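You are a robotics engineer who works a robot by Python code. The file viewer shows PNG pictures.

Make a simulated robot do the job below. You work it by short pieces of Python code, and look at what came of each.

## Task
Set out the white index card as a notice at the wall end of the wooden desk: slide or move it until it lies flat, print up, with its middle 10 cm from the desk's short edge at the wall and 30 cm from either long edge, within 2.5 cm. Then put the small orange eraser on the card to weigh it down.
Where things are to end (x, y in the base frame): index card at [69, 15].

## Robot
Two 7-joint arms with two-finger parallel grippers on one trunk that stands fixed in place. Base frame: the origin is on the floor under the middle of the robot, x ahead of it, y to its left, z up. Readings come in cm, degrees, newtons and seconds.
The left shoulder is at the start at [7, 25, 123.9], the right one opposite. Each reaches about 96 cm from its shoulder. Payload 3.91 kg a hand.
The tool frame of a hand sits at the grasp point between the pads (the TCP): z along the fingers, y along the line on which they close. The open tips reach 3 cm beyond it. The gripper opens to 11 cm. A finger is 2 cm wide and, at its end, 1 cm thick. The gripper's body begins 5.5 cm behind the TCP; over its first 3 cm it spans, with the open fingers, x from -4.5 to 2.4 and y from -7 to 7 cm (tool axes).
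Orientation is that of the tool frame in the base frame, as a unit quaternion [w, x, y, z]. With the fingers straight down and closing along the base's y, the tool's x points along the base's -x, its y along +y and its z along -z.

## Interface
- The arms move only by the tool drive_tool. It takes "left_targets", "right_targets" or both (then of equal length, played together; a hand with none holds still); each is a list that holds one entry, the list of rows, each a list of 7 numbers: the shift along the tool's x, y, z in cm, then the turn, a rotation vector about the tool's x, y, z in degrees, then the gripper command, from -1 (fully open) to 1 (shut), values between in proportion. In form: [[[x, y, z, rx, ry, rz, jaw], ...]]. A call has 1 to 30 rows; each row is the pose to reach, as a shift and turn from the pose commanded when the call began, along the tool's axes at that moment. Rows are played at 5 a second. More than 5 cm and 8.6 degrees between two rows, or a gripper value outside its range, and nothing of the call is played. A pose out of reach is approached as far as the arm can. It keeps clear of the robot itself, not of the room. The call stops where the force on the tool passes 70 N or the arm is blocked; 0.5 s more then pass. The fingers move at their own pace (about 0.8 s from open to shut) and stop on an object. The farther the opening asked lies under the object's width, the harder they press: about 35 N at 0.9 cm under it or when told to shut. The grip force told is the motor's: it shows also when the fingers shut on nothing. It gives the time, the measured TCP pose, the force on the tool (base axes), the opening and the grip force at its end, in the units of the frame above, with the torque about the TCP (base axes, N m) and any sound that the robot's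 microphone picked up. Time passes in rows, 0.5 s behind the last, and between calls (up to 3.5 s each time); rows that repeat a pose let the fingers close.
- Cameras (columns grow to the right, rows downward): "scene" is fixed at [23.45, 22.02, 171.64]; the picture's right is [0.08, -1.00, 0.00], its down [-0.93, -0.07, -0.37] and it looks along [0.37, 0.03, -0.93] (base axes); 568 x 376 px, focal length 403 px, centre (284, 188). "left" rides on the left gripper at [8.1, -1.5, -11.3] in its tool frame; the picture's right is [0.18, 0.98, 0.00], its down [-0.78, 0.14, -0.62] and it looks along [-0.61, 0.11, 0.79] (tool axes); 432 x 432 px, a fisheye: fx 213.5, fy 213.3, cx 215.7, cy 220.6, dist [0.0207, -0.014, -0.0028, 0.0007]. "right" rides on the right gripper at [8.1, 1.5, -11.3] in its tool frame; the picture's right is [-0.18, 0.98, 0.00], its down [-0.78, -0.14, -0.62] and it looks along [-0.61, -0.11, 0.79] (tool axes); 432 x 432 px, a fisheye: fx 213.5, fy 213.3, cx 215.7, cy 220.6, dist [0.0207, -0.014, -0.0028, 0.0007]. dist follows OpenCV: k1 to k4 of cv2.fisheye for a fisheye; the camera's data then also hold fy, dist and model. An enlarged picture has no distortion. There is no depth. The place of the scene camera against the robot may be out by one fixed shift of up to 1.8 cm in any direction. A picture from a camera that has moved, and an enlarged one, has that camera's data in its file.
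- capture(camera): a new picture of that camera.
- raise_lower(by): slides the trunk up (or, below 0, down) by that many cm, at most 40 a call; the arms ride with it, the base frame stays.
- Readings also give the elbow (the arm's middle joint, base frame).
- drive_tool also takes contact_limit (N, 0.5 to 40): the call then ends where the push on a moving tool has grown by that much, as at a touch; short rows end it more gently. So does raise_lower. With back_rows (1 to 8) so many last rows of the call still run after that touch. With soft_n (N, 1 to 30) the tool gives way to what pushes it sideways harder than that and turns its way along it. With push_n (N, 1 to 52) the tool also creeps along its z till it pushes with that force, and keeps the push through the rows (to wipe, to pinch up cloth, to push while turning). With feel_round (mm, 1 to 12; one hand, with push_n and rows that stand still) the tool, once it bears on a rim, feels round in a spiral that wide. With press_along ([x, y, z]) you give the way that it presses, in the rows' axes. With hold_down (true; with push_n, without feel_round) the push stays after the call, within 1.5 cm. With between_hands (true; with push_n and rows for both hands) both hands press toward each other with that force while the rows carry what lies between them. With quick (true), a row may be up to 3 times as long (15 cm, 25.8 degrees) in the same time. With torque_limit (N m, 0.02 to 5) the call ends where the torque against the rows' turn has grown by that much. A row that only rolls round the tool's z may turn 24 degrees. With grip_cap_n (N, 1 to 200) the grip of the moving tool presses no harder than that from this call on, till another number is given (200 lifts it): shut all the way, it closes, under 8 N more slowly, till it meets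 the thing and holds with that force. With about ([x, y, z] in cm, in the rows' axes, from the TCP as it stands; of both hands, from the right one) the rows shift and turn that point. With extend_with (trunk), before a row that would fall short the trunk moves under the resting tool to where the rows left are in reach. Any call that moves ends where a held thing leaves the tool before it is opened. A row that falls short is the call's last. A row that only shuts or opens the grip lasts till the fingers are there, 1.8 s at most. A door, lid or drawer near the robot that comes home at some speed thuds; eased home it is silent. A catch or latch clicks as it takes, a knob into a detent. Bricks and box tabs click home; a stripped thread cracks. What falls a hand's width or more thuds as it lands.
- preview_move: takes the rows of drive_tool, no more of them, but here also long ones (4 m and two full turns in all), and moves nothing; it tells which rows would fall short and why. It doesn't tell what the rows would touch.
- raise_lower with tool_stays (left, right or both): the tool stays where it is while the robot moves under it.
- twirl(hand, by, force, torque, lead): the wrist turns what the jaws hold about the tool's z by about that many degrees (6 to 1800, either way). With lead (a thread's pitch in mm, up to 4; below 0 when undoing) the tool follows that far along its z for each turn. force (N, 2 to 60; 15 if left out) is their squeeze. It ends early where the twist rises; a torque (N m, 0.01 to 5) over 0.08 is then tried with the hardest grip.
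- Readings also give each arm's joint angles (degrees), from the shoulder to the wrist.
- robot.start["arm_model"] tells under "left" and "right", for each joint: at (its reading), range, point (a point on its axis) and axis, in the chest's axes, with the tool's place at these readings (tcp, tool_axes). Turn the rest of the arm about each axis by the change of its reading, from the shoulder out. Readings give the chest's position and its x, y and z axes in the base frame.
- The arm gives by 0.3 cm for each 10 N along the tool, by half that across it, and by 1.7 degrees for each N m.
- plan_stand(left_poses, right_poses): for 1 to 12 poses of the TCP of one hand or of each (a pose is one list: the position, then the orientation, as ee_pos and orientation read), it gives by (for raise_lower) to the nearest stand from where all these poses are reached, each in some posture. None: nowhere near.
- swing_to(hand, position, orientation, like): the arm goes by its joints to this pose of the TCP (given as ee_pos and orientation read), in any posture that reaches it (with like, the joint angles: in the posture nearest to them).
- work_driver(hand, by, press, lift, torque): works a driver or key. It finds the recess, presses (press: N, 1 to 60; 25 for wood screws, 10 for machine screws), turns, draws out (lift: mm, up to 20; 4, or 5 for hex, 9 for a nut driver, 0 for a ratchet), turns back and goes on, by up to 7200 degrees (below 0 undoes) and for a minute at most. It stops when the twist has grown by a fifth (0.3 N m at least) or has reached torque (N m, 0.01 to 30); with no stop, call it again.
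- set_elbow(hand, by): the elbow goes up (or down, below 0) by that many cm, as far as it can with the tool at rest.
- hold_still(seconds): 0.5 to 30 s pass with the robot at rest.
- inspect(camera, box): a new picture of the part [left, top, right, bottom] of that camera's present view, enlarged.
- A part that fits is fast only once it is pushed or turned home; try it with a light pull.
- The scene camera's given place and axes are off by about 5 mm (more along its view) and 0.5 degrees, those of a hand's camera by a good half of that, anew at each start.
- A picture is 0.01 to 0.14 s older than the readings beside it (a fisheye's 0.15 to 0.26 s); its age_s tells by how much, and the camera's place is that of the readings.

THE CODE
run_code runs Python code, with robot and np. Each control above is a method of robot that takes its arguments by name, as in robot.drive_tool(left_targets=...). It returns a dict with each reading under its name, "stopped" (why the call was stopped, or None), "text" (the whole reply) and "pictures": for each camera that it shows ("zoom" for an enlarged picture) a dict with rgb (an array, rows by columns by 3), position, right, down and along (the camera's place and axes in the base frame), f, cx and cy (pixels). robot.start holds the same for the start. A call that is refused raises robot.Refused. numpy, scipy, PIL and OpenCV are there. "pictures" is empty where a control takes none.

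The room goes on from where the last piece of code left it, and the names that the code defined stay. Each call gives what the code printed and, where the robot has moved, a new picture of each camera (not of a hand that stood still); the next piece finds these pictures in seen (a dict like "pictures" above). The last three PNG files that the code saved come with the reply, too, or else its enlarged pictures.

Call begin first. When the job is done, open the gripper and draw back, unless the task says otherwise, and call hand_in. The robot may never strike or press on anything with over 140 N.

Request:
begin()

```text
The code runs in /workdir/runs/start0.
time: 0.0
left_ee_pos: [45.21, 42.82, 93.59]
left_orientation: [-0.001, 0.0, 1.0, -0.001]
left_contact_force: [-0.9, 0.4, 0.2]
left_ft_torque: [0.04, 0.0, -0.03]
left_width: 10.99
left_grip_force: 0.1
left_joint angles: [21.3, 71.3, -28.7, 117.8, 71.6, -92.5, 35.3]
left_elbow: [13.36, 62.62, 111.9]
right_ee_pos: [57.8, -0.22, 103.2]
right_orientation: [0.0, -0.001, 1.0, -0.001]
right_contact_force: [-0.5, 0.6, -0.1]
right_ft_torque: [-0.03, 0.02, 0.01]
right_width: 11.0
right_grip_force: 0.1
right_joint angles: [76.6, 16.5, -74.8, 92.6, -102.8, 101.6, -106.9]
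right_elbow: [45.15, -34.45, 115.28]
trunk travel left (down, up): [-67.4, 26.6]
chest position: [0.45, 0.24, 123.96]
chest axes: [[1.0, 0.0, -0.0035], [0.0, 1.0, -0.0015], [0.0035, 0.0015, 1.0]]
at 0 s; pictures: scene, right, left
```

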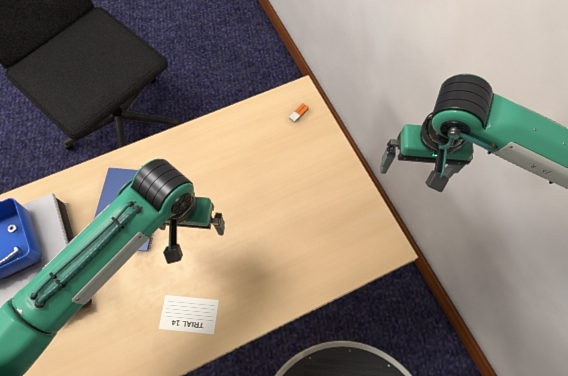

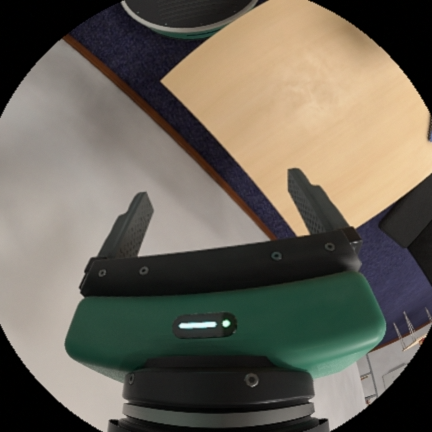

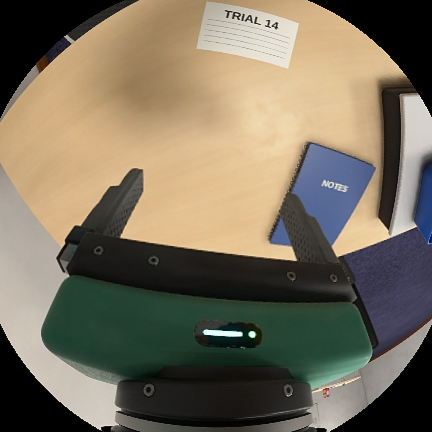

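```python
import numpy as np, cv2
from PIL import Image
st=robot.start
print(st.keys())
for k,p in st['pictures'].items():
    print(k,{a:b for a,b in p.items() if a!='rgb'})
print(st['arm_model'])
print(st['text'])
Image.fromarray(st['pictures']['scene']['rgb']).resize((1704,1128),Image.LANCZOS).save('scene0.png')
```

```text
dict_keys(['stopped', 'text', 'time', 'left_ee_pos', 'left_orientation', 'left_contact_force', 'left_ft_torque', 'left_width', 'left_grip_force', 'left_joint angles', 'left_elbow', 'right_ee_pos', 'right_orientation', 'right_contact_force', 'right_ft_torque', 'right_width', 'right_grip_force', 'right_joint angles', 'right_elbow', 'trunk travel left (down, up)', 'chest position', 'chest axes', 'pictures', 'arm_model'])
scene {'position': array([ 23.45,  22.02, 171.64]), 'right': array([ 0.0809, -0.9967,  0.    ]), 'down': array([-0.9251, -0.075 , -0.3722]), 'along': array([ 0.3709,  0.0301, -0.9282]), 'f': 402.7, 'cx': 284.0, 'cy': 188.0, 'age_s': 0.034}
right {'position': array([ 49.67,   1.44, 114.48]), 'right': array([ 0.1781,  0.9841, -0.0014]), 'down': array([ 0.7752, -0.1393,  0.6161]), 'along': array([ 0.6061, -0.1107, -0.7877]), 'f': 213.5, 'cx': 215.7, 'cy': 220.6, 'fy': 213.3, 'dist': array([ 0.0207, -0.014 , -0.0028,  0.0007]), 'model': 'fisheye', 'age_s': 0.243}
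left {'position': array([ 37.31,  41.38, 104.78]), 'right': array([-0.1774,  0.9841, -0.001 ]), 'down': array([0.7772, 0.1406, 0.6134]), 'along': array([ 0.6038,  0.1081, -0.7898]), 'f': 213.5, 'cx': 215.7, 'cy': 220.6, 'fy': 213.3, 'dist': array([ 0.0207, -0.014 , -0.0028,  0.0007]), 'model': 'fisheye', 'age_s': 0.239}
{'left': {'at': [21.32, 71.29, -28.73, 117.76, 71.61, -92.53, 35.32], 'range': [[-66.0, 170.0], [-23.0, 147.0], [-147.0, 147.0], [2.0, 144.0], [-164.0, 164.0], [-115.0, 115.0], [-172.0, 172.0]], 'point': [[6.56, 17.25, 0.08], [6.56, 24.81, 0.09], [7.98, 36.18, -3.47], [13.24, 62.41, -11.99], [24.01, 57.1, -12.04], [44.51, 42.56, -10.84], [44.54, 42.58, -16.34]], 'axis': [[0.0, -1.0, -0.0015], [0.9303, -0.0006, 0.3668], [-0.1177, -0.9476, 0.297], [-0.1426, -0.2798, -0.9494], [-0.8148, 0.5777, -0.0479], [-0.5782, -0.8159, -0.005], [-0.0059, -0.002, 1.0]], 'slides': [False, False, False, False, False, False, False], 'tcp': [44.62, 42.6, -29.84], 'tool_axes': [[-1.0, 0.0, -0.0059], [0.0, 1.0, 0.002], [0.0059, 0.002, -1.0]]}, 'right': {'at': [76.56, 16.48, -74.77, 92.63, -102.75, 101.59, -106.88], 'range': [[-66.0, 170.0], [-23.0, 147.0], [-147.0, 147.0], [2.0, 144.0], [-164.0, 164.0], [-115.0, 115.0], [-172.0, 172.0]], 'point': [[6.56, -17.63, 0.03], [6.56, -25.19, 0.02], [17.77, -28.59, -2.62], [44.55, -34.67, -8.4], [49.8, -24.06, -6.4], [56.93, -0.48, -1.26], [56.97, -0.47, -6.76]], 'axis': [[0.0, -1.0, -0.0015], [-0.2291, 0.0015, -0.9734], [0.9334, -0.2833, -0.2201], [0.1485, -0.2534, 0.9559], [0.2834, 0.937, 0.2044], [-0.9569, 0.2905, -0.0052], [0.0061, 0.0019, -1.0]], 'slides': [False, False, False, False, False, False, False], 'tcp': [57.05, -0.45, -20.26], 'tool_axes': [[-1.0, 0.0002, -0.0061], [0.0002, 1.0, 0.0019], [0.0061, 0.0019, -1.0]]}}
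time: 0.0
left_ee_pos: [45.21, 42.82, 93.59]
left_orientation: [-0.001, 0.0, 1.0, -0.001]
left_contact_force: [-0.9, 0.4, 0.2]
left_ft_torque: [0.04, 0.0, -0.03]
left_width: 10.99
left_grip_force: 0.1
left_joint angles: [21.3, 71.3, -28.7, 117.8, 71.6, -92.5, 35.3]
left_elbow: [13.36, 62.62, 111.9]
right_ee_pos: [57.8, -0.22, 103.2]
right_orientation: [0.0, -0.001, 1.0, -0.001]
right_contact_force: [-0.5, 0.6, -0.1]
right_ft_torque: [-0.03, 0.02, 0.01]
right_width: 11.0
right_grip_force: 0.1
right_joint angles: [76.6, 16.5, -74.8, 92.6, -102.8, 101.6, -106.9]
right_elbow: [45.15, -34.45, 115.28]
trunk travel left (down, up): [-67.4, 26.6]
chest position: [0.45, 0.24, 123.96]
chest axes: [[1.0, 0.0, -0.0035], [0.0, 1.0, -0.0015], [0.0035, 0.0015, 1.0]]
at 0 s; pictures: scene0.png
```

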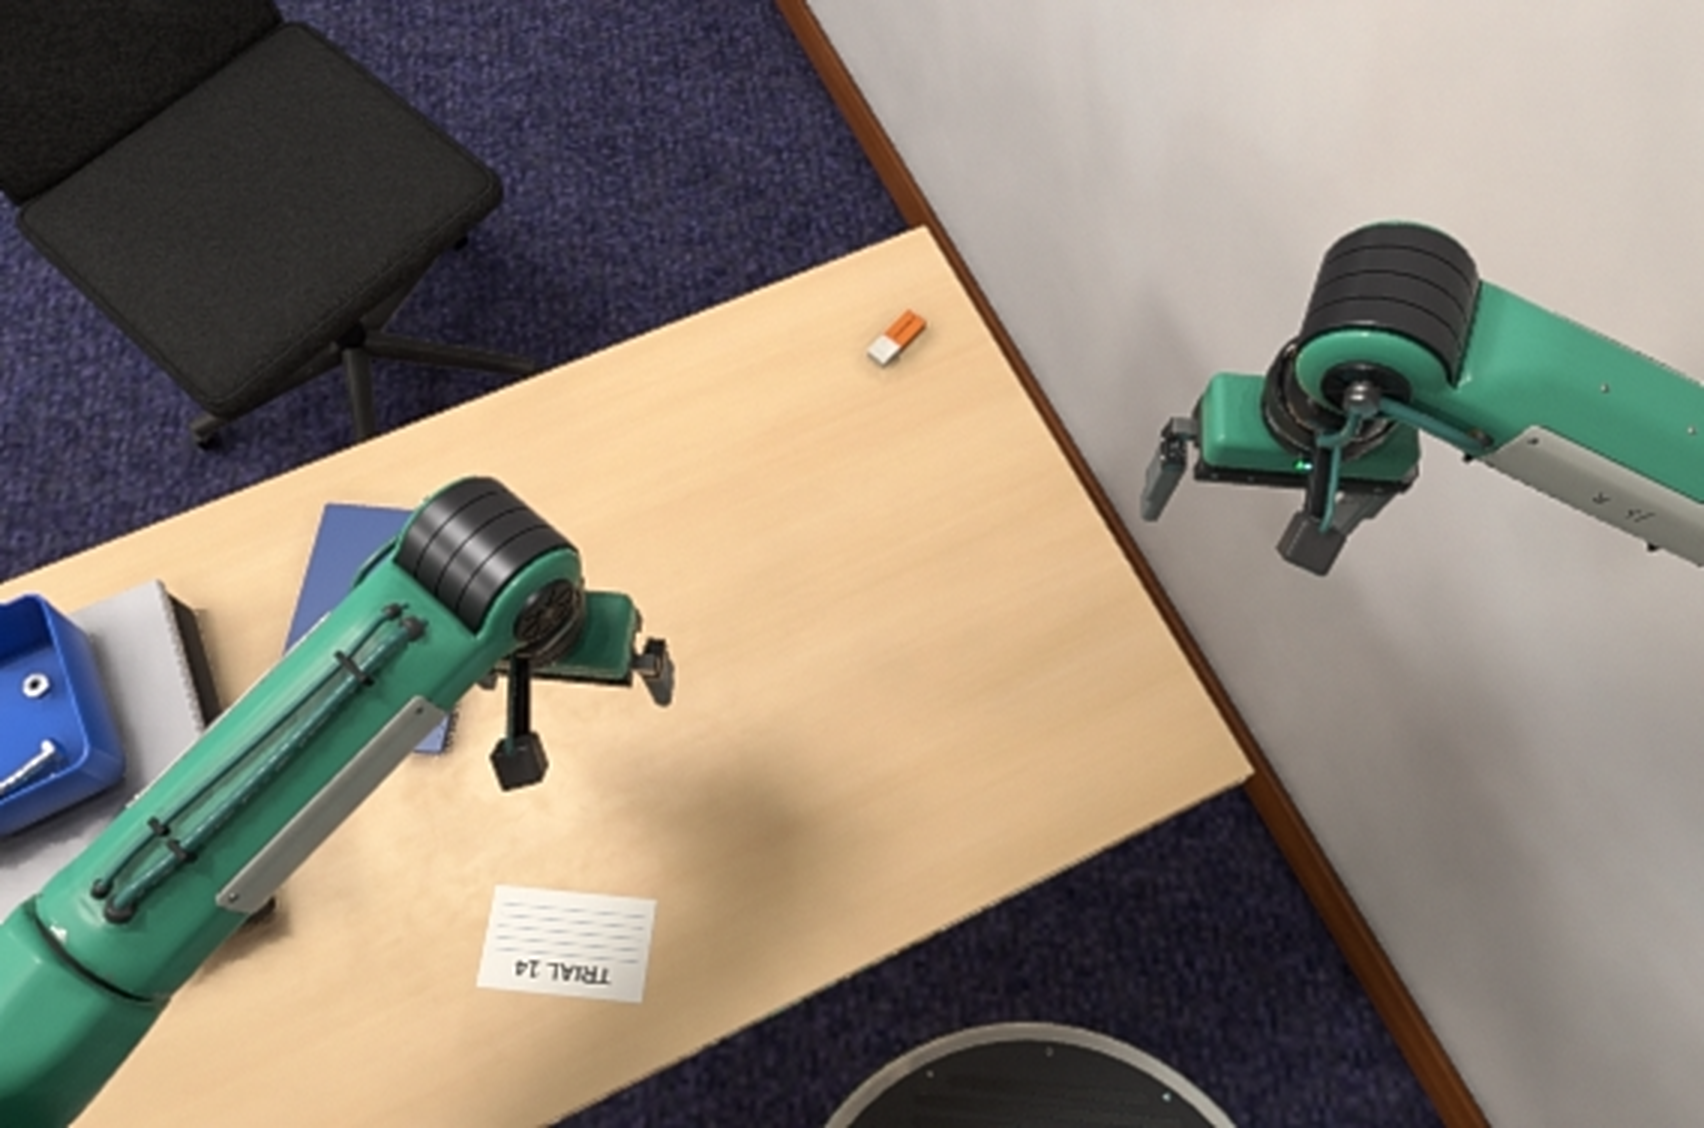

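```python
from scipy.spatial.transform import Rotation as Rot
def ray(p,u,v):
    if p.get('model')=='fisheye':
        K=np.array([[p['f'],0,p['cx']],[0,p['fy'],p['cy']],[0,0,1.]])
        xd=(u-p['cx'])/p['f']; yd=(v-p['cy'])/p['fy']
        td=np.hypot(xd,yd); t=td; k=p['dist']
        for _ in range(30):
            t=td/(1+k[0]*t**2+k[1]*t**4+k[2]*t**6+k[3]*t**8)
        s=np.sin(t)/td if td>1e-9 else 1
        d=np.array([xd*s,yd*s,np.cos(t)])
    else:
        d=np.array([(u-p['cx'])/p['f'],(v-p['cy'])/p.get('fy',p['f']),1.])
    w=d[0]*p['right']+d[1]*p['down']+d[2]*p['along']
    return w/np.linalg.norm(w)
def onz(p,u,v,z):
    d=ray(p,u,v); return p['position']+d*(z-p['position'][2])/d[2]
def proj(p,X):
    r=np.array(X,float)-p['position']; x,y,z=r@p['right'],r@p['down'],r@p['along']
    if p.get('model')=='fisheye':
        rr=np.hypot(x,y); t=np.arctan2(rr,z); k=p['dist']; td=t*(1+k[0]*t**2+k[1]*t**4+k[2]*t**6+k[3]*t**8)
        return np.array([p['cx']+p['f']*td*x/rr,p['cy']+p['fy']*td*y/rr])
    return np.array([p['cx']+p['f']*x/z,p['cy']+p.get('fy',p['f'])*y/z])
def tri(obs):
    A=np.zeros((3,3));b=np.zeros(3)
    for p,u,v in obs:
        d=ray(p,u,v);M=np.eye(3)-np.outer(d,d);A+=M;b+=M@p['position']
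    X=np.linalg.solve(A,b)
    return X,[float(np.linalg.norm(np.cross(ray(p,u,v),X-p['position']))) for p,u,v in obs]
np.set_printoptions(precision=2,suppress=True)
P0=st['pictures']
zs=robot.inspect(camera='scene',box=[140,275,240,355])['pictures']['zoom']
zl=robot.inspect(camera='left',box=[185,0,315,90])['pictures']['zoom']
ze=robot.inspect(camera='scene',box=[265,65,335,135])['pictures']['zoom']
for z in (zs,zl,ze): print(z['rgb'].shape,{a:b for a,b in z.items() if a!='rgb'})
```

```text
(376, 568, 3) {'position': array([ 23.45,  22.02, 171.64]), 'right': array([ 0.08, -1.  ,  0.  ]), 'down': array([-0.93, -0.07, -0.37]), 'along': array([ 0.37,  0.03, -0.93]), 'f': 1892.5, 'cx': 725.8, 'cy': -408.9, 'age_s': 0.034}
(432, 432, 3) {'position': array([ 37.31,  41.38, 104.78]), 'right': array([-0.18,  0.98, -0.  ]), 'down': array([0.78, 0.14, 0.61]), 'along': array([ 0.6 ,  0.11, -0.79]), 'f': 181.5, 'cx': 42.5, 'cy': 389.1, 'age_s': 0.239}
(376, 568, 3) {'position': array([ 23.45,  22.02, 171.64]), 'right': array([ 0.08, -1.  ,  0.  ]), 'down': array([-0.93, -0.07, -0.37]), 'along': array([ 0.37,  0.03, -0.93]), 'f': 2162.8, 'cx': 198.1, 'cy': 660.7, 'age_s': 0.034}
at 0 s; pictures: 002_zoom.png, 003_zoom.png, 004_zoom.png
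```

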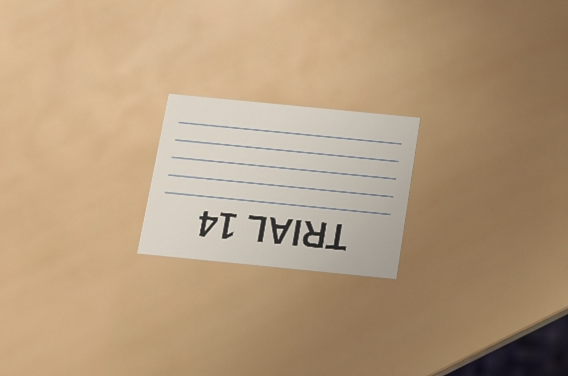

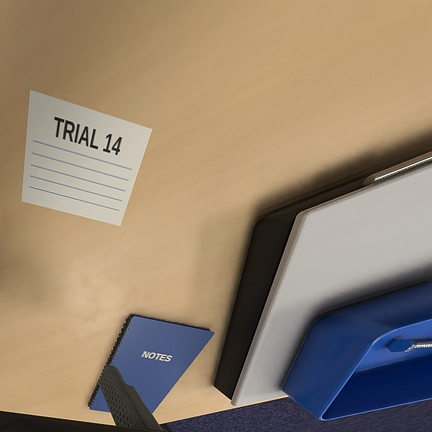

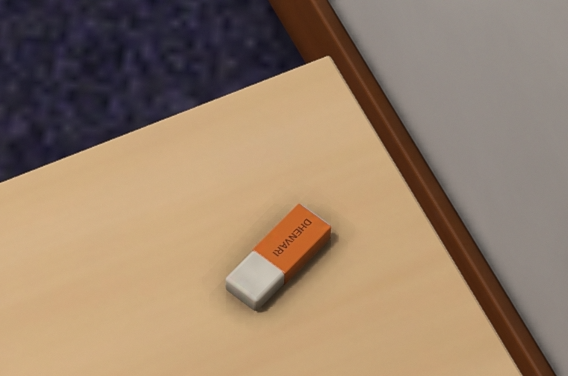

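```python
cs=[(169,94),(420,117.5),(396.5,278.5),(137.5,253.5)]
cl=[(121,226),(22,201),(30,89),(152,129)]
for a,b in zip(cs,cl):
    print(tri([(zs,*a),(zl,*b)]))
S=P0['scene']
for z in (72,74,76):
    print(z)
    c=np.array([onz(zs,*a,z) for a in cs]); print(c, c.mean(0), np.linalg.norm(c[1]-c[0]),np.linalg.norm(c[2]-c[1]))
    c=np.array([onz(zl,*a,z) for a in cl]); print(c, c.mean(0), np.linalg.norm(c[1]-c[0]),np.linalg.norm(c[2]-c[1]))
    A=onz(S,925/3,226/3,z);B=onz(S,1253/3,773/3,z);print(A,B,np.linalg.norm(A-B))
    print(onz(ze,280,256,z+1))
R0=P0['right']
print(tri([(S,1253/3,773/3),(R0,160,80)]))
```

```text
(array([33.21, 51.2 , 72.65]), [0.05975714670593423, 0.059757146705946874])
(array([33.16, 38.18, 73.15]), [0.15327200616233752, 0.1532720061623382])
(array([25.49, 38.17, 73.22]), [0.19437768403785036, 0.1943776840378432])
(array([25.5 , 51.12, 72.86]), [0.16647280714778773, 0.166472807147793])
72
[[33.27 51.45 72.  ]
 [33.16 38.47 72.  ]
 [25.4  38.54 72.  ]
 [25.52 51.55 72.  ]] [29.34 45.   72.  ] 12.988798610572212 7.757772488387303
[[33.12 51.33 72.  ]
 [33.13 37.96 72.  ]
 [25.15 37.89 72.  ]
 [25.2  51.2  72.  ]] [29.15 44.6  72.  ] 13.376112484322602 7.98068760452935
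[100.18  20.91  72.  ] [47.31 -9.47 72.  ] 60.979703395240165
[86.3  22.75 73.  ]
74
[[33.08 50.86 74.  ]
 [32.96 38.14 74.  ]
 [25.36 38.21 74.  ]
 [25.48 50.96 74.  ]] [29.22 44.54 74.  ] 12.728084066000314 7.6020564609206795
[[33.38 50.73 74.  ]
 [33.39 38.17 74.  ]
 [25.89 38.1  74.  ]
 [25.93 50.6  74.  ]] [29.65 44.4  74.  ] 12.559998238787363 7.493763406571486
[98.64 20.94 74.  ] [46.83 -8.84 74.  ] 59.75570292564481
[85.03 22.74 75.  ]
76
[[32.88 50.27 76.  ]
 [32.77 37.81 76.  ]
 [25.32 37.87 76.  ]
 [25.43 50.36 76.  ]] [29.1  44.08 76.  ] 12.467369521428408 7.4463404334540515
[[33.63 50.12 76.  ]
 [33.64 38.38 76.  ]
 [26.64 38.31 76.  ]
 [26.67 50.01 76.  ]] [30.15 44.2  76.  ] 11.743883993252126 7.006839208613622
[97.1  20.96 76.  ] [46.35 -8.21 76.  ] 58.53170245604946
[83.75 22.72 77.  ]
(array([47.49, -9.29, 71.5 ]), [0.3305392269974407, 0.33053922699744703])
at 0 s; pictures: none, as the robot has not moved
```

```python
for u,v in [(778/3,0),(905/3,218/3),(1243/3,795/3),(1443/3,1127/3)]:
    print('floor line',onz(S,u,v,0))
Z=73.7
print('near edge',[onz(S,u/3,v/3,Z) for u,v in [(1253,773),(900,945),(545,1127)]])
print('far edge',[onz(S,u/3,v/3,Z) for u,v in [(925,226),(500,392),(0,582)]])
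print('notebook',[onz(S,u/3,v/3,Z+1) for u,v in [(326,504),(445,753)]])
def q_from_R(R):
    x,y,z,w=Rot.from_matrix(R).as_quat(); return [w,x,y,z]
def R_from_q(q): return Rot.from_quat([q[1],q[2],q[3],q[0]]).as_matrix()
RD=np.diag([-1.,1,-1])
def Rdown(yaw,tilt=0,tilt_az=0):
    # yaw about base z; tilt: fingers lean toward the azimuth tilt_az
    R=Rot.from_euler('z',yaw,degrees=True).as_matrix()@RD
    a=np.radians(tilt_az); ax=np.array([np.sin(a),-np.cos(a),0])
    return Rot.from_rotvec(ax*np.radians(tilt)).as_matrix()@R
print(Rdown(0,20,0))
e1=onz(ze,239,281,Z+1.1);e2=onz(ze,316,216,Z+1.1);print(e1,e2,np.degrees(np.arctan2(*(e2-e1)[1::-1])),np.linalg.norm(e2-e1))
for t in (0,10,15,20,25,30):
    r=robot.plan_stand(left_poses=[[85,22.7,76.5]+q_from_R(Rdown(-38,t,-38))])
    print(t,r['text'])
r=robot.plan_stand(left_poses=[[29.4,44.5,76.5]+q_from_R(Rdown(0)),[69,15,76.5]+q_from_R(Rdown(0))]);print(r['text'])
```

```text
floor line [204.96  50.72   0.  ]
floor line [157.03  23.66   0.  ]
floor line [ 61.27 -30.68   0.  ]
floor line [ 20.23 -54.7    0.  ]
near edge [array([46.91, -8.93, 73.7 ]), array([31.17, 18.91, 73.7 ]), array([16.27, 44.11, 73.7 ])]
far edge [array([98.87, 20.93, 73.7 ]), array([77.06, 59.08, 73.7 ]), array([54.92, 98.79, 73.7 ])]
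notebook [array([64.12, 71.87, 74.7 ]), array([43.  , 56.82, 74.7 ])]
[[-0.94  0.    0.34]
 [ 0.    1.    0.  ]
 [-0.34  0.   -0.94]]
[83.48 24.76 74.8 ] [87.75 21.02 74.8 ] -41.18555035929437 5.683386047987547
0 by: None
10 by: None
15 by: None
20 by: -30.0
25 by: -30.0
30 by: -30.0
by: -20.0
at 0 s; pictures: scene
```

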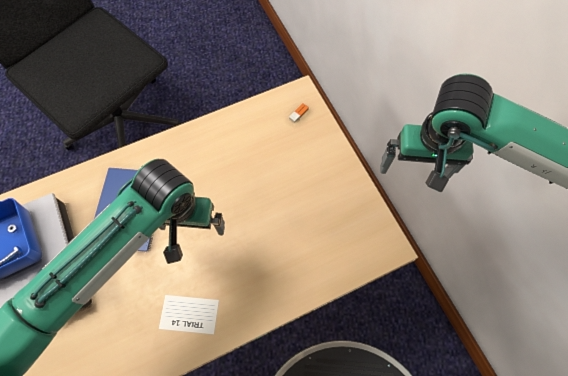

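```python
AM=st['arm_model']
last=dict(st)
def upd(r):
    for k,v in r.items():
        if k!='pictures': last[k]=v
    return r
def fk(hand,q,chest=None):
    m=AM[hand]; T=np.eye(4); pts=[]
    for i in range(7):
        p=np.array(m['point'][i]);a=np.array(m['axis'][i]);a=a/np.linalg.norm(a)
        pts.append((T@np.r_[p,1])[:3])
        Ri=Rot.from_rotvec(a*np.radians(q[i]-m['at'][i])).as_matrix()
        Ti=np.eye(4);Ti[:3,:3]=Ri;Ti[:3,3]=p-Ri@p;T=T@Ti
    tcp=(T@np.r_[m['tcp'],1])[:3];R=T[:3,:3]@np.array(m['tool_axes']).T
    C=np.array(last['chest axes']).T;c=np.array(last['chest position'] if chest is None else chest)
    return c+C@tcp,C@R,np.array([c+C@p for p in pts])
for h in('left','right'):
    print(fk(h,AM[h]['at']))
NW=np.array([-0.497,0.868,0])
q=np.array(AM['right']['at'])
for d in (0,15,30,40):
    qq=q.copy();qq[0]+=d
    p,R,pts=fk('right',qq);print(d,p,pts[3],pts[3]@NW+58.5)
def pose(h): return np.array(last[h+'_ee_pos']),R_from_q(last[h+'_orientation'])
def row_to(p0,R0,p,R,jaw):
    return list(R0.T@(np.array(p)-p0))+list(np.degrees(Rot.from_matrix(R0.T@R).as_rotvec()))+[jaw]
p0,R0_=pose('left')
for yaw in (0,-37):
    rows=[row_to(p0,R0_,p,Rdown(yaw),0) for p in ([29.4,44.5,85],[29.4,44.5,76.5],[50,30,76.5],[69,15,76.5],[69,15,85])]
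    print(robot.preview_move(left_targets=[rows])['text'])
```

```text
(array([44.97, 42.8 , 93.9 ]), array([[-1.,  0.,  0.],
       [-0.,  1.,  0.],
       [-0.,  0., -1.]]), array([[  7.01,  17.49, 123.99],
       [  7.01,  25.05, 123.99],
       [  8.42,  36.41, 120.41],
       [ 13.65,  62.63, 111.83],
       [ 24.42,  57.32, 111.75],
       [ 44.92,  42.78, 112.9 ],
       [ 44.93,  42.8 , 107.4 ]]))
(array([ 57.43,  -0.24, 103.5 ]), array([[-1.,  0.,  0.],
       [ 0.,  1.,  0.],
       [-0.,  0., -1.]]), array([[  7.01, -17.39, 123.99],
       [  7.01, -24.95, 123.99],
       [ 18.21, -28.35, 121.32],
       [ 44.97, -34.44, 115.46],
       [ 50.23, -23.83, 117.42],
       [ 57.38,  -0.24, 122.5 ],
       [ 57.4 ,  -0.24, 117.  ]]))
0 [ 57.43  -0.24 103.5 ] [ 44.97 -34.44 115.46] 6.253435000000003
15 [ 61.01  -0.24 117.25] [ 45.89 -34.44 125.57] 5.798101008620009
30 [ 60.92  -0.24 131.46] [ 44.15 -34.44 135.58] 6.659511974283404
40 [ 58.81  -0.24 140.7 ] [ 41.58 -34.44 141.85] 7.939933783446371
every row is in reach
every row is in reach
at 0 s; pictures: scene
```

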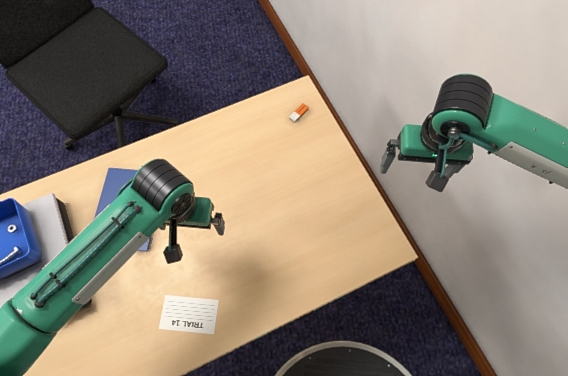

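```python
q0=np.array(AM['right']['at'])
q1=q0+np.array([5,-9,0,-8,0,0,0])
q2=q0+np.array([42,-12,0,-12,0,0,0])
for a,b in((q0,q1),(q1,q2)):
    for s in np.linspace(0,1,5):
        p,R,pts=fk('right',a+(b-a)*s);print(p,'elbow',pts[3],'wall gap elbow %.1f wrist %.1f tcp %.1f'%(pts[3]@NW+59,pts[5]@NW+59,p@NW+59))
p,R,pts=fk('right',q1)
r=upd(robot.swing_to(hand='right',position=list(p),orientation=q_from_R(R),like=list(q1)))
print(r['text'],q1)
```

```text
[ 57.43  -0.24 103.5 ] elbow [ 44.97 -34.44 115.46] wall gap elbow 6.8 wrist 30.3 tcp 30.2
[ 57.93   1.4  104.54] elbow [ 45.48 -32.91 116.21] wall gap elbow 7.8 wrist 31.5 tcp 31.4
[ 58.34   3.04 105.6 ] elbow [ 45.92 -31.36 117.  ] wall gap elbow 9.0 wrist 32.8 tcp 32.6
[ 58.67   4.7  106.67] elbow [ 46.28 -29.8  117.81] wall gap elbow 10.1 wrist 34.1 tcp 33.9
[ 58.91   6.35 107.74] elbow [ 46.57 -28.24 118.65] wall gap elbow 11.3 wrist 35.5 tcp 35.2
[ 58.91   6.35 107.74] elbow [ 46.57 -28.24 118.65] wall gap elbow 11.3 wrist 35.5 tcp 35.2
[ 60.97   6.83 116.25] elbow [ 46.95 -27.72 125.08] wall gap elbow 11.6 wrist 36.4 tcp 34.6
[ 61.64   7.3  125.  ] elbow [ 46.29 -27.19 131.49] wall gap elbow 12.4 wrist 37.9 tcp 34.7
[ 60.9    7.78 133.76] elbow [ 44.6  -26.67 137.71] wall gap elbow 13.7 wrist 40.0 tcp 35.5
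[ 58.74   8.25 142.3 ] elbow [ 41.92 -26.15 143.59] wall gap elbow 15.5 wrist 42.7 tcp 37.0
time: 1.7
left_ee_pos: [45.22, 42.8, 93.58]
left_orientation: [-0.001, 0.0, 1.0, -0.001]
left_contact_force: [-0.9, 0.6, -0.4]
left_ft_torque: [0.01, -0.01, 0.02]
left_width: 10.99
left_grip_force: 0.0
left_joint angles: [21.4, 71.2, -28.8, 117.7, 71.6, -92.6, 35.3]
left_elbow: [13.88, 62.67, 111.86]
right_ee_pos: [58.92, 6.28, 107.78]
right_orientation: [0.027, -0.012, 1.0, 0.004]
right_contact_force: [-0.1, 0.3, -1.0]
right_ft_torque: [-0.03, 0.04, 0.0]
right_width: 11.0
right_grip_force: 0.1
right_joint angles: [81.6, 7.7, -74.3, 85.6, -102.8, 102.2, -106.4]
right_elbow: [46.57, -28.35, 118.61]
trunk travel left (down, up): [-67.4, 26.6]
chest position: [0.45, 0.26, 123.96]
chest axes: [[1.0, 0.0001, -0.0035], [-0.0001, 1.0, -0.0017], [0.0035, 0.0017, 1.0]] [  81.56    7.48  -74.77   84.63 -102.75  101.59 -106.88]
at 2 s; pictures: scene, right
```

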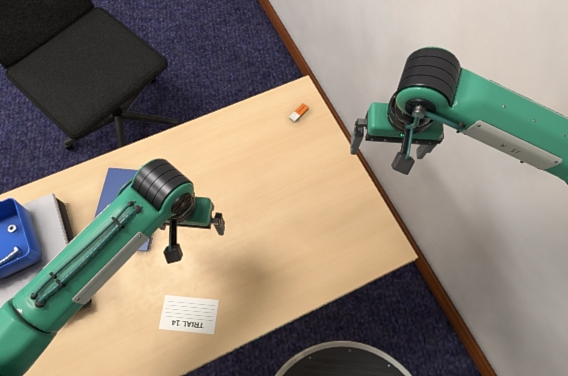

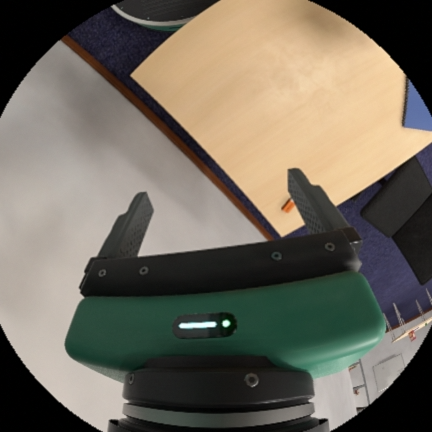

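```python
R1=seen['right']
za=robot.inspect(camera='right',box=[105,50,160,105])['pictures']['zoom']
zb=robot.inspect(camera='right',box=[250,185,315,250])['pictures']['zoom']
zc=robot.inspect(camera='scene',box=[380,230,450,290])['pictures']['zoom']
```

```text
at 2 s; pictures: 018_zoom.png, 019_zoom.png, 020_zoom.png
```

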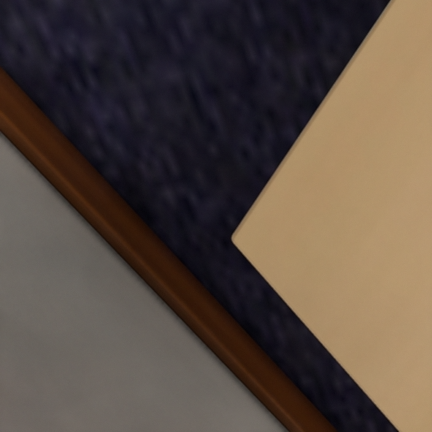

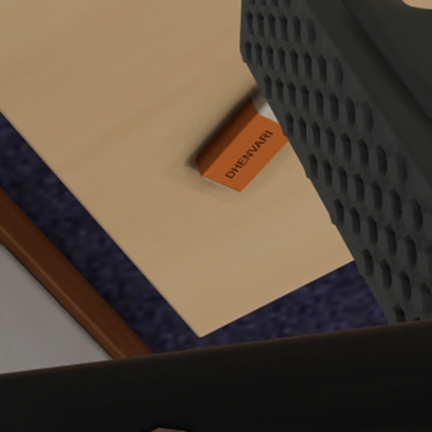

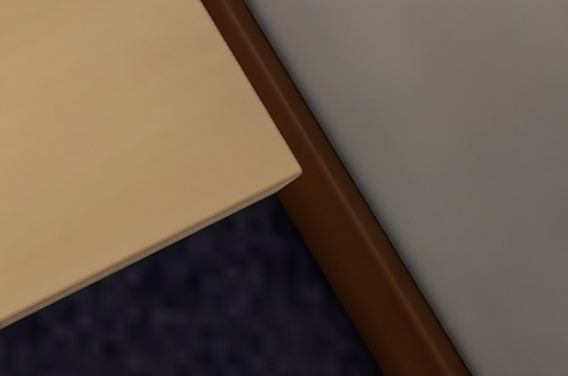

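```python
print(tri([(za,230,239),(zc,303,171)]),tri([(zb,200,337),(ze,329,55)]))
for z in (73,73.7,74.5):
    A=onz(za,230,239,z);B=onz(zb,200,337,z);d=(B-A)/np.linalg.norm(B-A);n=np.array([-d[1],d[0],0])
    print(z,A,B,np.linalg.norm(B-A),(A+B)/2+10*n)
print('wall',[onz(za,u,v,0)@NW for u,v in[(0,68),(335,431)]])
q2=q0+np.array([45,-9,0,-14,0,0,0])
p,R,pts=fk('right',q2);print(p,pts[3])
r=upd(robot.swing_to(hand='right',position=list(p),orientation=q_from_R(R),like=list(q2)))
print(r['text'],q2)
```

```text
(array([47.54, -9.64, 71.36]), [0.1220276911421365, 0.12202769114214017]) (array([97.68, 21.07, 75.04]), [0.205128157149211, 0.20512815714921498])
73 [47.61 -8.93 73.  ] [99.66 21.8  73.  ] 60.43404105470542 [68.55 15.05 73.  ]
73.7 [47.65 -8.67 73.7 ] [98.89 21.58 73.7 ] 59.506528913984226 [68.19 15.06 73.7 ]
74.5 [47.69 -8.39 74.5 ] [98.02 21.33 74.5 ] 58.44651503887429 [67.78 15.08 74.5 ]
wall [np.float64(-58.83225001382441), np.float64(-58.413207949084516)]
[ 60.07   4.86 146.3 ] [ 40.75 -28.21 145.33]
time: 4.7
left_ee_pos: [45.23, 42.8, 93.56]
left_orientation: [-0.001, 0.0, 1.0, -0.001]
left_contact_force: [0.1, -0.8, 0.0]
left_ft_torque: [0.0, 0.01, 0.01]
left_width: 10.99
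left_grip_force: 0.2
left_joint angles: [21.5, 71.2, -28.8, 117.7, 71.6, -92.7, 35.3]
left_elbow: [13.65, 62.46, 111.38]
right_ee_pos: [59.96, 4.87, 146.27]
right_orientation: [0.353, 0.036, 0.935, 0.015]
right_contact_force: [0.1, -0.4, 0.1]
right_ft_torque: [-0.01, 0.01, 0.0]
right_width: 11.0
right_grip_force: 0.0
right_joint angles: [123.4, 8.2, -76.6, 79.2, -100.3, 100.3, -106.4]
right_elbow: [39.97, -28.43, 146.25]
trunk travel left (down, up): [-67.4, 26.6]
chest position: [0.42, 0.27, 123.91]
chest axes: [[1.0, 0.0, -0.0033], [0.0, 1.0, -0.0018], [0.0033, 0.0018, 1.0]] [ 121.56    7.48  -74.77   78.63 -102.75  101.59 -106.88]
at 5 s; pictures: scene, right
```

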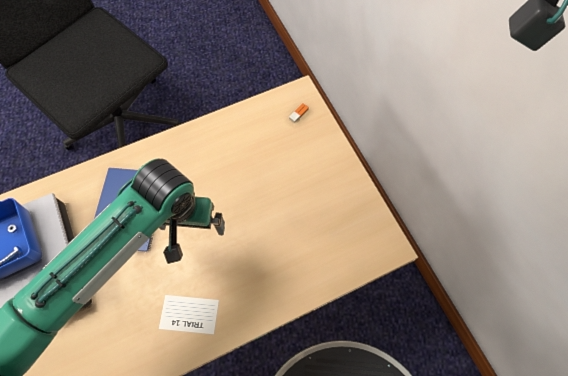

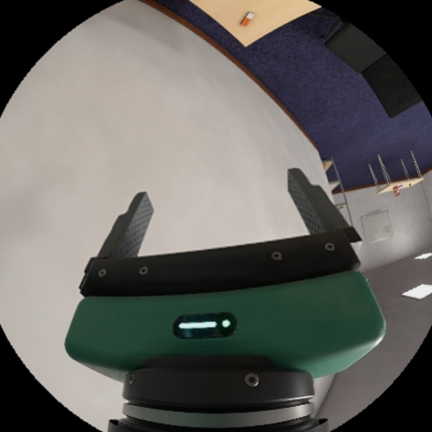

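```python
def jaw_for(w): return float(np.clip(1-2*w/11,-1,1))
def show(r,h='left'):
    print('stopped:',r['stopped'],'| t',r['time'],'| pos',r[h+'_ee_pos'],'q',r[h+'_orientation'],'F',r[h+'_contact_force'],'T',r[h+'_ft_torque'],'w',r[h+'_width'],'g',r[h+'_grip_force'],'\n joints',r[h+'_joint angles'],'elbow',r[h+'_elbow'],'chest',r['chest position'])
    keys=('time','left_','right_','trunk travel','chest')
    for l in r['text'].splitlines():
        if not l.startswith(keys): print('  >',l)
def lin_rows(h,p,R,jaw,step=2.0,astep=5,hold=0,ease=True):
    p0,R0=pose(h)
    if R is None: R=R0
    d=R0.T@(np.array(p,float)-p0); rv=np.degrees(Rot.from_matrix(R0.T@R).as_rotvec())
    n=int(max(1,np.ceil(np.linalg.norm(d)/step),np.ceil(np.linalg.norm(rv)/astep)))
    s=np.arange(1,n+1)/n
    if ease and n>=4: s=0.6*s+0.4*(0.5-0.5*np.cos(np.pi*s))
    rows=[[float(x) for x in list(d*k)+list(rv*k)]+[jaw] for k in s]
    return rows+[rows[-1]]*hold
def move(p,R,jaw,h='left',step=2.0,astep=5,hold=0,ease=True,quiet=False,**kw):
    rows=lin_rows(h,p,R,jaw,step,astep,hold,ease)
    assert len(rows)<=30,len(rows)
    r=upd(robot.drive_tool(**{h+'_targets':[rows]},**kw))
    if not quiet: show(r,h)
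    return r
J=jaw_for(6)
r=move([29.4,44.6,82],Rdown(0),J,hold=2)
```

```text
stopped: None | t 8.0 | pos [29.44, 44.75, 82.14] q [-0.002, 0.0, 1.0, -0.002] F [-0.8, 0.4, -0.3] T [-0.03, -0.01, -0.02] w 5.95 g 0.1 
 joints [-7.0, 93.0, -39.9, 128.4, 59.0, -52.8, 48.1] elbow [8.65, 65.02, 124.43] chest [0.35, 0.26, 123.88]
  > left joints allow a turn about the tool's z of: [220.0, -120.0]
at 8 s; pictures: scene, left
```

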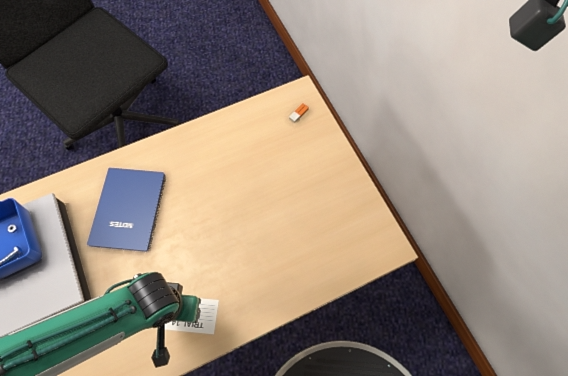

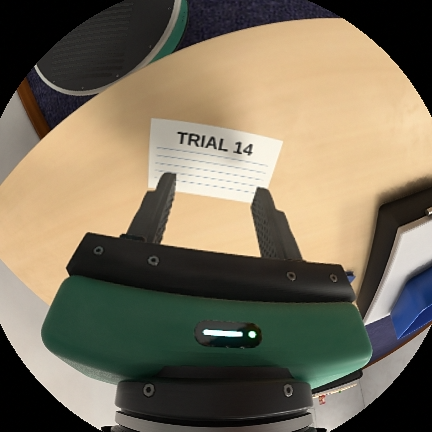

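```python
z1=robot.inspect(camera='left',box=[135,80,295,240])['pictures']['zoom']
L1=seen['left']
for z in (73,73.5,74):
    a,b=onz(L1,150,118,z),onz(L1,283,141,z);print(z,a,b,np.linalg.norm(a-b))
print(tri([(L1,150,118),(zl,30,89)]),tri([(L1,283,141),(zl,152,129)]))
```

```text
73 [25.86 37.62 73.  ] [25.86 50.9  73.  ] 13.280319652961175
73.5 [25.75 37.76 73.5 ] [25.75 50.72 73.5 ] 12.957197520285721
74 [25.64 37.9  74.  ] [25.64 50.53 74.  ] 12.634075387610268
(array([25.74, 37.95, 73.7 ]), [0.1290614241265999, 0.12906142412660646]) (array([25.75, 50.74, 73.5 ]), [0.01688113158354573, 0.016881131583535533])
at 8 s; pictures: 025_zoom.png
```

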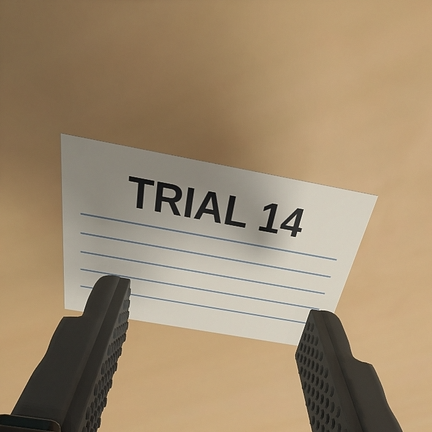

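```python
r=move([29.6,44.3,78.2],Rdown(0),J,hold=3)
r=move([29.6,44.3,75.7],Rdown(0),J,step=0.15,ease=False,contact_limit=2.5)
r=upd(robot.hold_still(seconds=1));show(r)
```

```text
stopped: None | t 9.3 | pos [29.55, 44.36, 78.25] q [0.001, 0.001, 1.0, 0.002] F [-0.6, 0.0, 0.7] T [-0.02, 0.0, 0.01] w 5.95 g 0.0 
 joints [-7.7, 85.9, -40.6, 124.6, 53.5, -55.1, 47.8] elbow [7.79, 64.93, 119.69] chest [0.35, 0.27, 123.88]
  > left joints allow a turn about the tool's z of: [220.0, -120.0]
stopped: stopped in row 13 (left hand): the force on the tool changed by as much as was asked; the commanded pose now lies on the row's line, as far along as the tool got | t 12.4 | pos [29.49, 44.2, 76.47] q [0.001, 0.001, 1.0, 0.002] F [0.3, 0.7, 0.6] T [0.0, -0.03, 0.01] w 5.95 g 0.0 
 joints [-7.7, 83.2, -41.0, 122.7, 51.9, -55.7, 47.2] elbow [8.0, 64.48, 117.65] chest [0.35, 0.26, 123.88]
  > left joints allow a turn about the tool's z of: [220.0, -210.0]
  > stopped in row 13 (left hand): the force on the tool changed by as much as was asked; the commanded pose now lies on the row's line, as far along as the tool got
stopped: None | t 13.4 | pos [29.49, 44.19, 76.47] q [0.001, 0.001, 1.0, 0.002] F [0.1, -0.3, 0.9] T [-0.05, 0.03, -0.01] w 5.95 g 0.0 
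 joints [-7.7, 83.2, -41.0, 122.7, 51.9, -55.7, 47.2] elbow [8.0, 64.48, 117.65] chest [0.35, 0.26, 123.88]
at 13 s; pictures: scene, left
```

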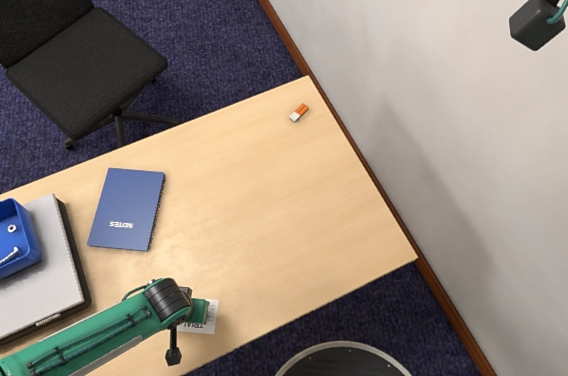

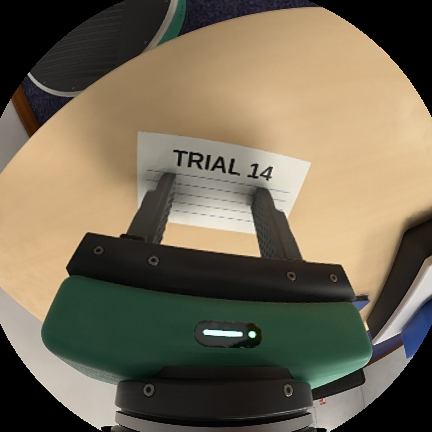

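```python
T=np.array([68.7,15.0])
def slide(dxy,push=5,step=0.8,pre=4,h='left',post=1):
    p0,R0=pose(h)
    d=R0.T@np.r_[dxy,0]
    n=int(np.ceil(np.linalg.norm(d)/step));s=np.arange(1,n+1)/n
    rows=[[0,0,0,0,0,0,J]]*pre+[[float(x) for x in d*k]+[0,0,0,J] for k in s]
    rows+= [rows[-1]]*post
    r=upd(robot.drive_tool(left_targets=[rows],push_n=push));show(r);return r
Lb=seen['left']
u=(T-np.array([29.5,44.3]));print(np.linalg.norm(u));u/=np.linalg.norm(u)
r=slide(u*5,step=0.5,pre=6)
```

```text
48.94006538614349
stopped: None | t 17.2 | pos [33.56, 41.32, 76.52] q [0.001, 0.001, 1.0, 0.001] F [-0.7, 0.1, 3.7] T [-0.1, 0.07, -0.08] w 5.96 g 0.1 
 joints [-1.1, 74.3, -39.7, 120.7, 52.4, -66.2, 44.4] elbow [8.16, 63.3, 111.67] chest [0.34, 0.23, 123.88]
  > left joints allow a turn about the tool's z of: [220.0, -210.0]
at 17 s; pictures: scene, left
```

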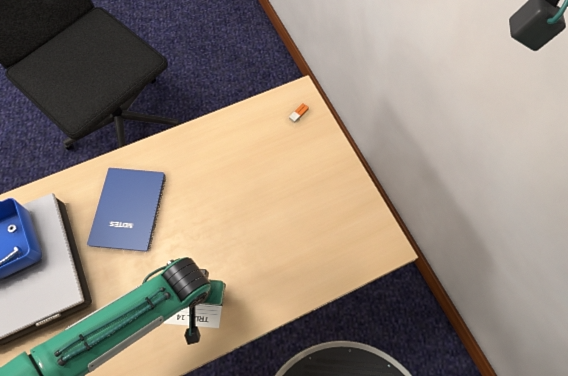

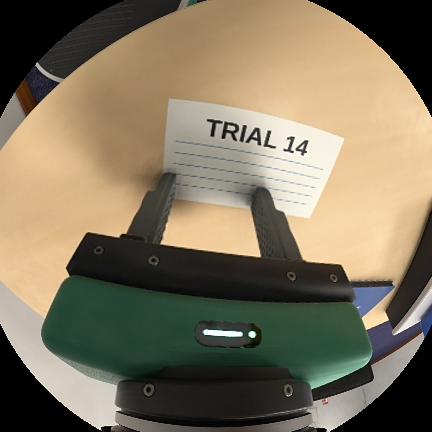

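```python
ZD=73.5
def card_from(p,corners):
    c=np.array([onz(p,u,v,ZD) for u,v in corners]);return c
c=card_from(Lb,[(137,131),(311,163)]);print(c)
c=card_from(seen['left'],[(168,98),(344,137),(310,218)]);print(c,(c[0]+c[2])/2)
z1=robot.inspect(camera='left',box=[135,80,355,260])['pictures']['zoom']
r=upd(robot.hold_still(seconds=1));show(r)
```

```text
[[25.73 37.66 73.5 ]
 [25.8  50.63 73.5 ]]
[[27.13 36.77 73.5 ]
 [26.9  49.57 73.5 ]
 [34.62 49.81 73.5 ]] [30.87 43.29 73.5 ]
stopped: None | t 18.2 | pos [33.56, 41.32, 76.52] q [0.001, 0.001, 1.0, 0.001] F [-1.1, 1.2, 3.6] T [-0.09, 0.05, -0.03] w 5.96 g 0.1 
 joints [-1.1, 74.3, -39.7, 120.7, 52.3, -66.2, 44.5] elbow [8.16, 63.3, 111.67] chest [0.32, 0.23, 123.88]
at 18 s; pictures: scene, 032_zoom.png
```

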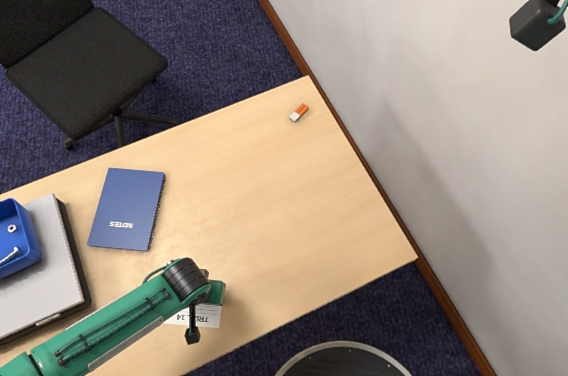

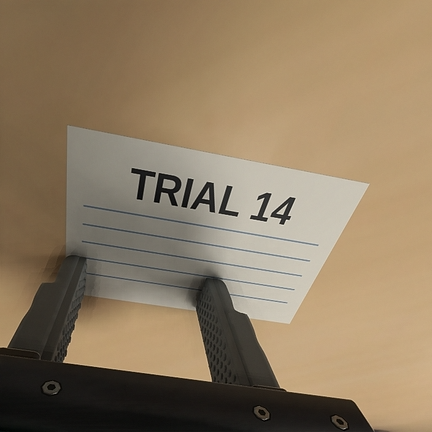

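```python
p,_=pose('left')
move(p+[0,0,1.5],Rdown(0),J,step=0.7,quiet=True)
move([30.2,43.8,77.6],Rdown(0),J,step=1,hold=2,quiet=True)
move([30.2,43.8,75.9],Rdown(0),J,step=0.15,ease=False,contact_limit=3)
r=upd(robot.drive_tool(left_targets=[[[0,0,0,0,0,0,J]]*10],push_n=10));show(r)
La=robot.capture(camera='left')['pictures']['left']
r=slide(u*4,push=10,step=0.4,pre=3)
```

```text
stopped: stopped in row 9 (left hand): the force on the tool changed by as much as was asked; the commanded pose now lies on the row's line, as far along as the tool got | t 23.0 | pos [30.04, 43.91, 76.47] q [0.002, -0.001, 1.0, -0.002] F [-0.4, 0.4, 0.4] T [0.03, 0.03, 0.02] w 5.93 g 0.1 
 joints [-7.1, 82.3, -40.6, 122.3, 52.7, -56.5, 46.3] elbow [7.56, 64.66, 117.1] chest [0.35, 0.25, 123.88]
  > left joints allow a turn about the tool's z of: [220.0, -210.0]
  > stopped in row 9 (left hand): the force on the tool changed by as much as was asked; the commanded pose now lies on the row's line, as far along as the tool got
stopped: None | t 25.2 | pos [30.05, 43.91, 76.45] q [-0.002, -0.001, 1.0, 0.0] F [-1.0, 0.0, 12.1] T [0.08, 0.03, 0.0] w 5.93 g 0.1 
 joints [-6.9, 82.0, -40.6, 122.1, 52.9, -57.0, 46.0] elbow [7.67, 64.01, 116.74] chest [0.29, 0.1, 123.72]
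  > left joints allow a turn about the tool's z of: [220.0, -210.0]
stopped: None | t 28.4 | pos [33.21, 41.49, 76.51] q [-0.002, -0.001, 1.0, 0.0] F [-3.3, 1.3, 8.9] T [0.07, 0.04, 0.02] w 5.93 g 0.0 
 joints [-1.5, 74.8, -39.7, 120.6, 52.8, -65.6, 44.4] elbow [8.27, 63.25, 112.18] chest [0.28, 0.13, 123.71]
  > left joints allow a turn about the tool's z of: [220.0, -210.0]
at 28 s; pictures: scene, left
```

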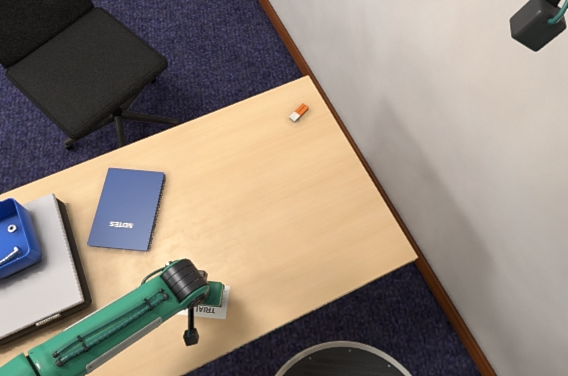

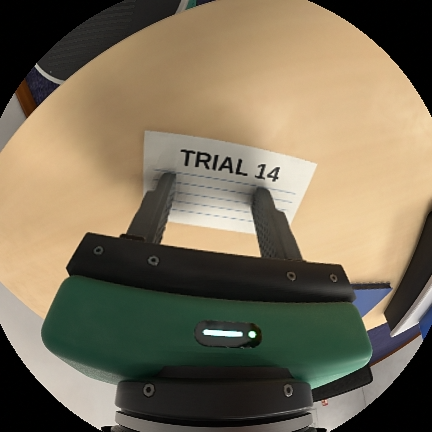

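```python
def find_card(p,guess=None,z=ZD,save=None):
    # top-down view of the desk; fit a 12.7 x 7.62 rectangle to the pale pixels
    if guess is None: guess=pose('left')[0][:2]
    res=0.05;H=12
    xs=np.arange(-H,H,res)
    X,Y=np.meshgrid(guess[0]-xs,guess[1]-xs,indexing='ij')
    Rr=np.stack([X,Y,np.full_like(X,z)],-1)-p['position']
    x,y,zz=Rr@p['right'],Rr@p['down'],Rr@p['along']
    if p.get('model')=='fisheye':
        rr=np.hypot(x,y);t=np.arctan2(rr,zz);k=p['dist'];td=t*(1+k[0]*t**2+k[1]*t**4+k[2]*t**6+k[3]*t**8)
        U=p['cx']+p['f']*td*x/rr;V=p['cy']+p['fy']*td*y/rr
    else:
        U=p['cx']+p['f']*x/zz;V=p['cy']+p['f']*y/zz
    im=cv2.remap(np.ascontiguousarray(p['rgb']),U.astype('f4'),V.astype('f4'),cv2.INTER_LINEAR)
    f=im.astype(float)
    m=((f[...,2]/(f[...,0]+1)>0.82)&(f.mean(-1)>125)).astype('u1')
    m=cv2.morphologyEx(m,cv2.MORPH_OPEN,np.ones((3,3),'u1'))
    m=cv2.morphologyEx(m,cv2.MORPH_CLOSE,np.ones((9,9),'u1'))
    n,lab,stt,cen=cv2.connectedComponentsWithStats(m)
    i=1+np.argmax(stt[1:,4])
    pts=np.stack([X[lab==i],Y[lab==i]],-1).astype('f4')
    (cx,cy),(w,h),a=cv2.minAreaRect(pts)
    if w<h: w,h,a=h,w,a+90
    if save: Image.fromarray(im).save(save)
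    return np.array([cx,cy]),round(w,2),round(h,2),round(a%180,1)
print(find_card(La,[30,43.9]),find_card(seen['left']),pose('left')[0])
def card_state():
    p=robot.capture(camera='left')['pictures']['left']
    c=find_card(p);print('card',c,'offset from tcp',c[0]-pose('left')[0][:2],'to go',T-c[0]);return c[0]
c=card_state()
d=T-c;d/=np.linalg.norm(d)
r=slide(d*9,push=10,step=0.4,pre=2)
c=card_state()
```

```text
(array([31.02, 43.35]), 12.85, 7.69, 90.5) (array([33.08, 42.05]), 12.76, 7.62, 89.6) [33.21 41.49 76.51]
card (array([33.08, 42.06]), 12.75, 7.65, 90.0) offset from tcp [-0.13  0.57] to go [ 35.62 -27.06]
stopped: None | t 33.9 | pos [40.63, 36.05, 76.6] q [-0.002, -0.001, 1.0, 0.0] F [-3.9, 0.5, 8.3] T [0.08, 0.03, 0.02] w 5.95 g 0.2 
 joints [10.8, 60.2, -41.3, 114.8, 51.0, -79.9, 42.3] elbow [12.34, 59.23, 103.49] chest [0.33, 0.11, 123.71]
  > left joints allow a turn about the tool's z of: [220.0, -200.0]
card (array([38.02, 39.25]), 12.87, 7.71, 88.9) offset from tcp [-2.61  3.2 ] to go [ 30.68 -24.25]
at 34 s; pictures: scene, left
```

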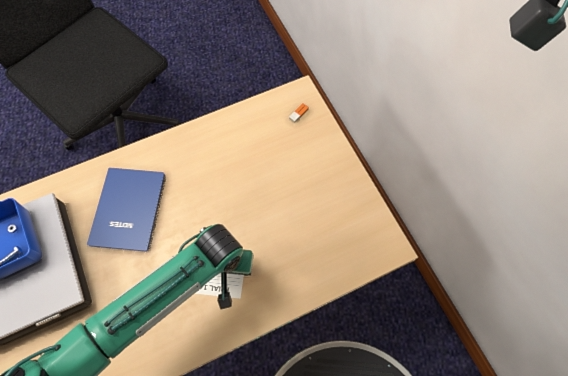

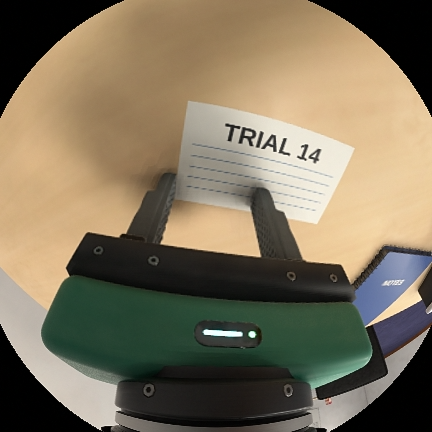

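```python
J=jaw_for(4.5)
def reset(c,back=2.0,push=12):
    d=T-c;d/=np.linalg.norm(d)
    p,_=pose('left')
    Jold=jaw_for(last['left_width'])
    if p[2]<77.3: move(p+[0,0,1.6],Rdown(0),Jold if abs(last['left_width']-(1-J)*5.5)>0.3 else J,step=0.8,quiet=True,hold=1)
    c2=card_state()
    d=T-c2;d/=np.linalg.norm(d)
    s=c2-d*back
    move([*s,77.6],Rdown(0),J,step=1.2,hold=3,quiet=True)
    r=move([*s,75.9],Rdown(0),J,step=0.15,ease=False,contact_limit=3,quiet=True)
    print('touch',r['left_ee_pos'],r['stopped'] is not None)
    r=upd(robot.drive_tool(left_targets=[[[0,0,0,0,0,0,J]]*8],push_n=push))
    print('pressed',r['left_ee_pos'],r['left_contact_force'])
    return d
d=reset(c)
c0=card_state()
r=slide(d*8,push=12,step=0.3,pre=1)
c=card_state();print('card moved',np.linalg.norm(c-c0))
```

```text
card (array([38.11, 39.45]), 13.05, 7.88, 88.8) offset from tcp [-2.25  3.45] to go [ 30.59 -24.45]
touch [36.56, 40.67, 76.43] True
pressed [36.6, 40.62, 76.51] [-2.7, 1.6, 13.5]
card (array([39.31, 41.22]), 6.71, 5.28, 88.9) offset from tcp [2.71 0.6 ] to go [ 29.39 -26.22]
stopped: None | t 47.0 | pos [42.73, 35.68, 76.46] q [0.0, -0.001, 1.0, 0.0] F [-4.2, 1.9, 9.3] T [0.09, 0.1, -0.02] w 4.43 g 0.0 
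 joints [13.6, 57.5, -41.2, 111.9, 51.1, -81.7, 40.5] elbow [13.84, 57.9, 102.15] chest [0.25, 0.07, 123.85]
  > left joints allow a turn about the tool's z of: [220.0, -200.0]
card (array([42.41, 36.96]), 12.74, 7.61, 88.4) offset from tcp [-0.32  1.28] to go [ 26.29 -21.96]
card moved 5.274498844666577
at 47 s; pictures: scene, left
```

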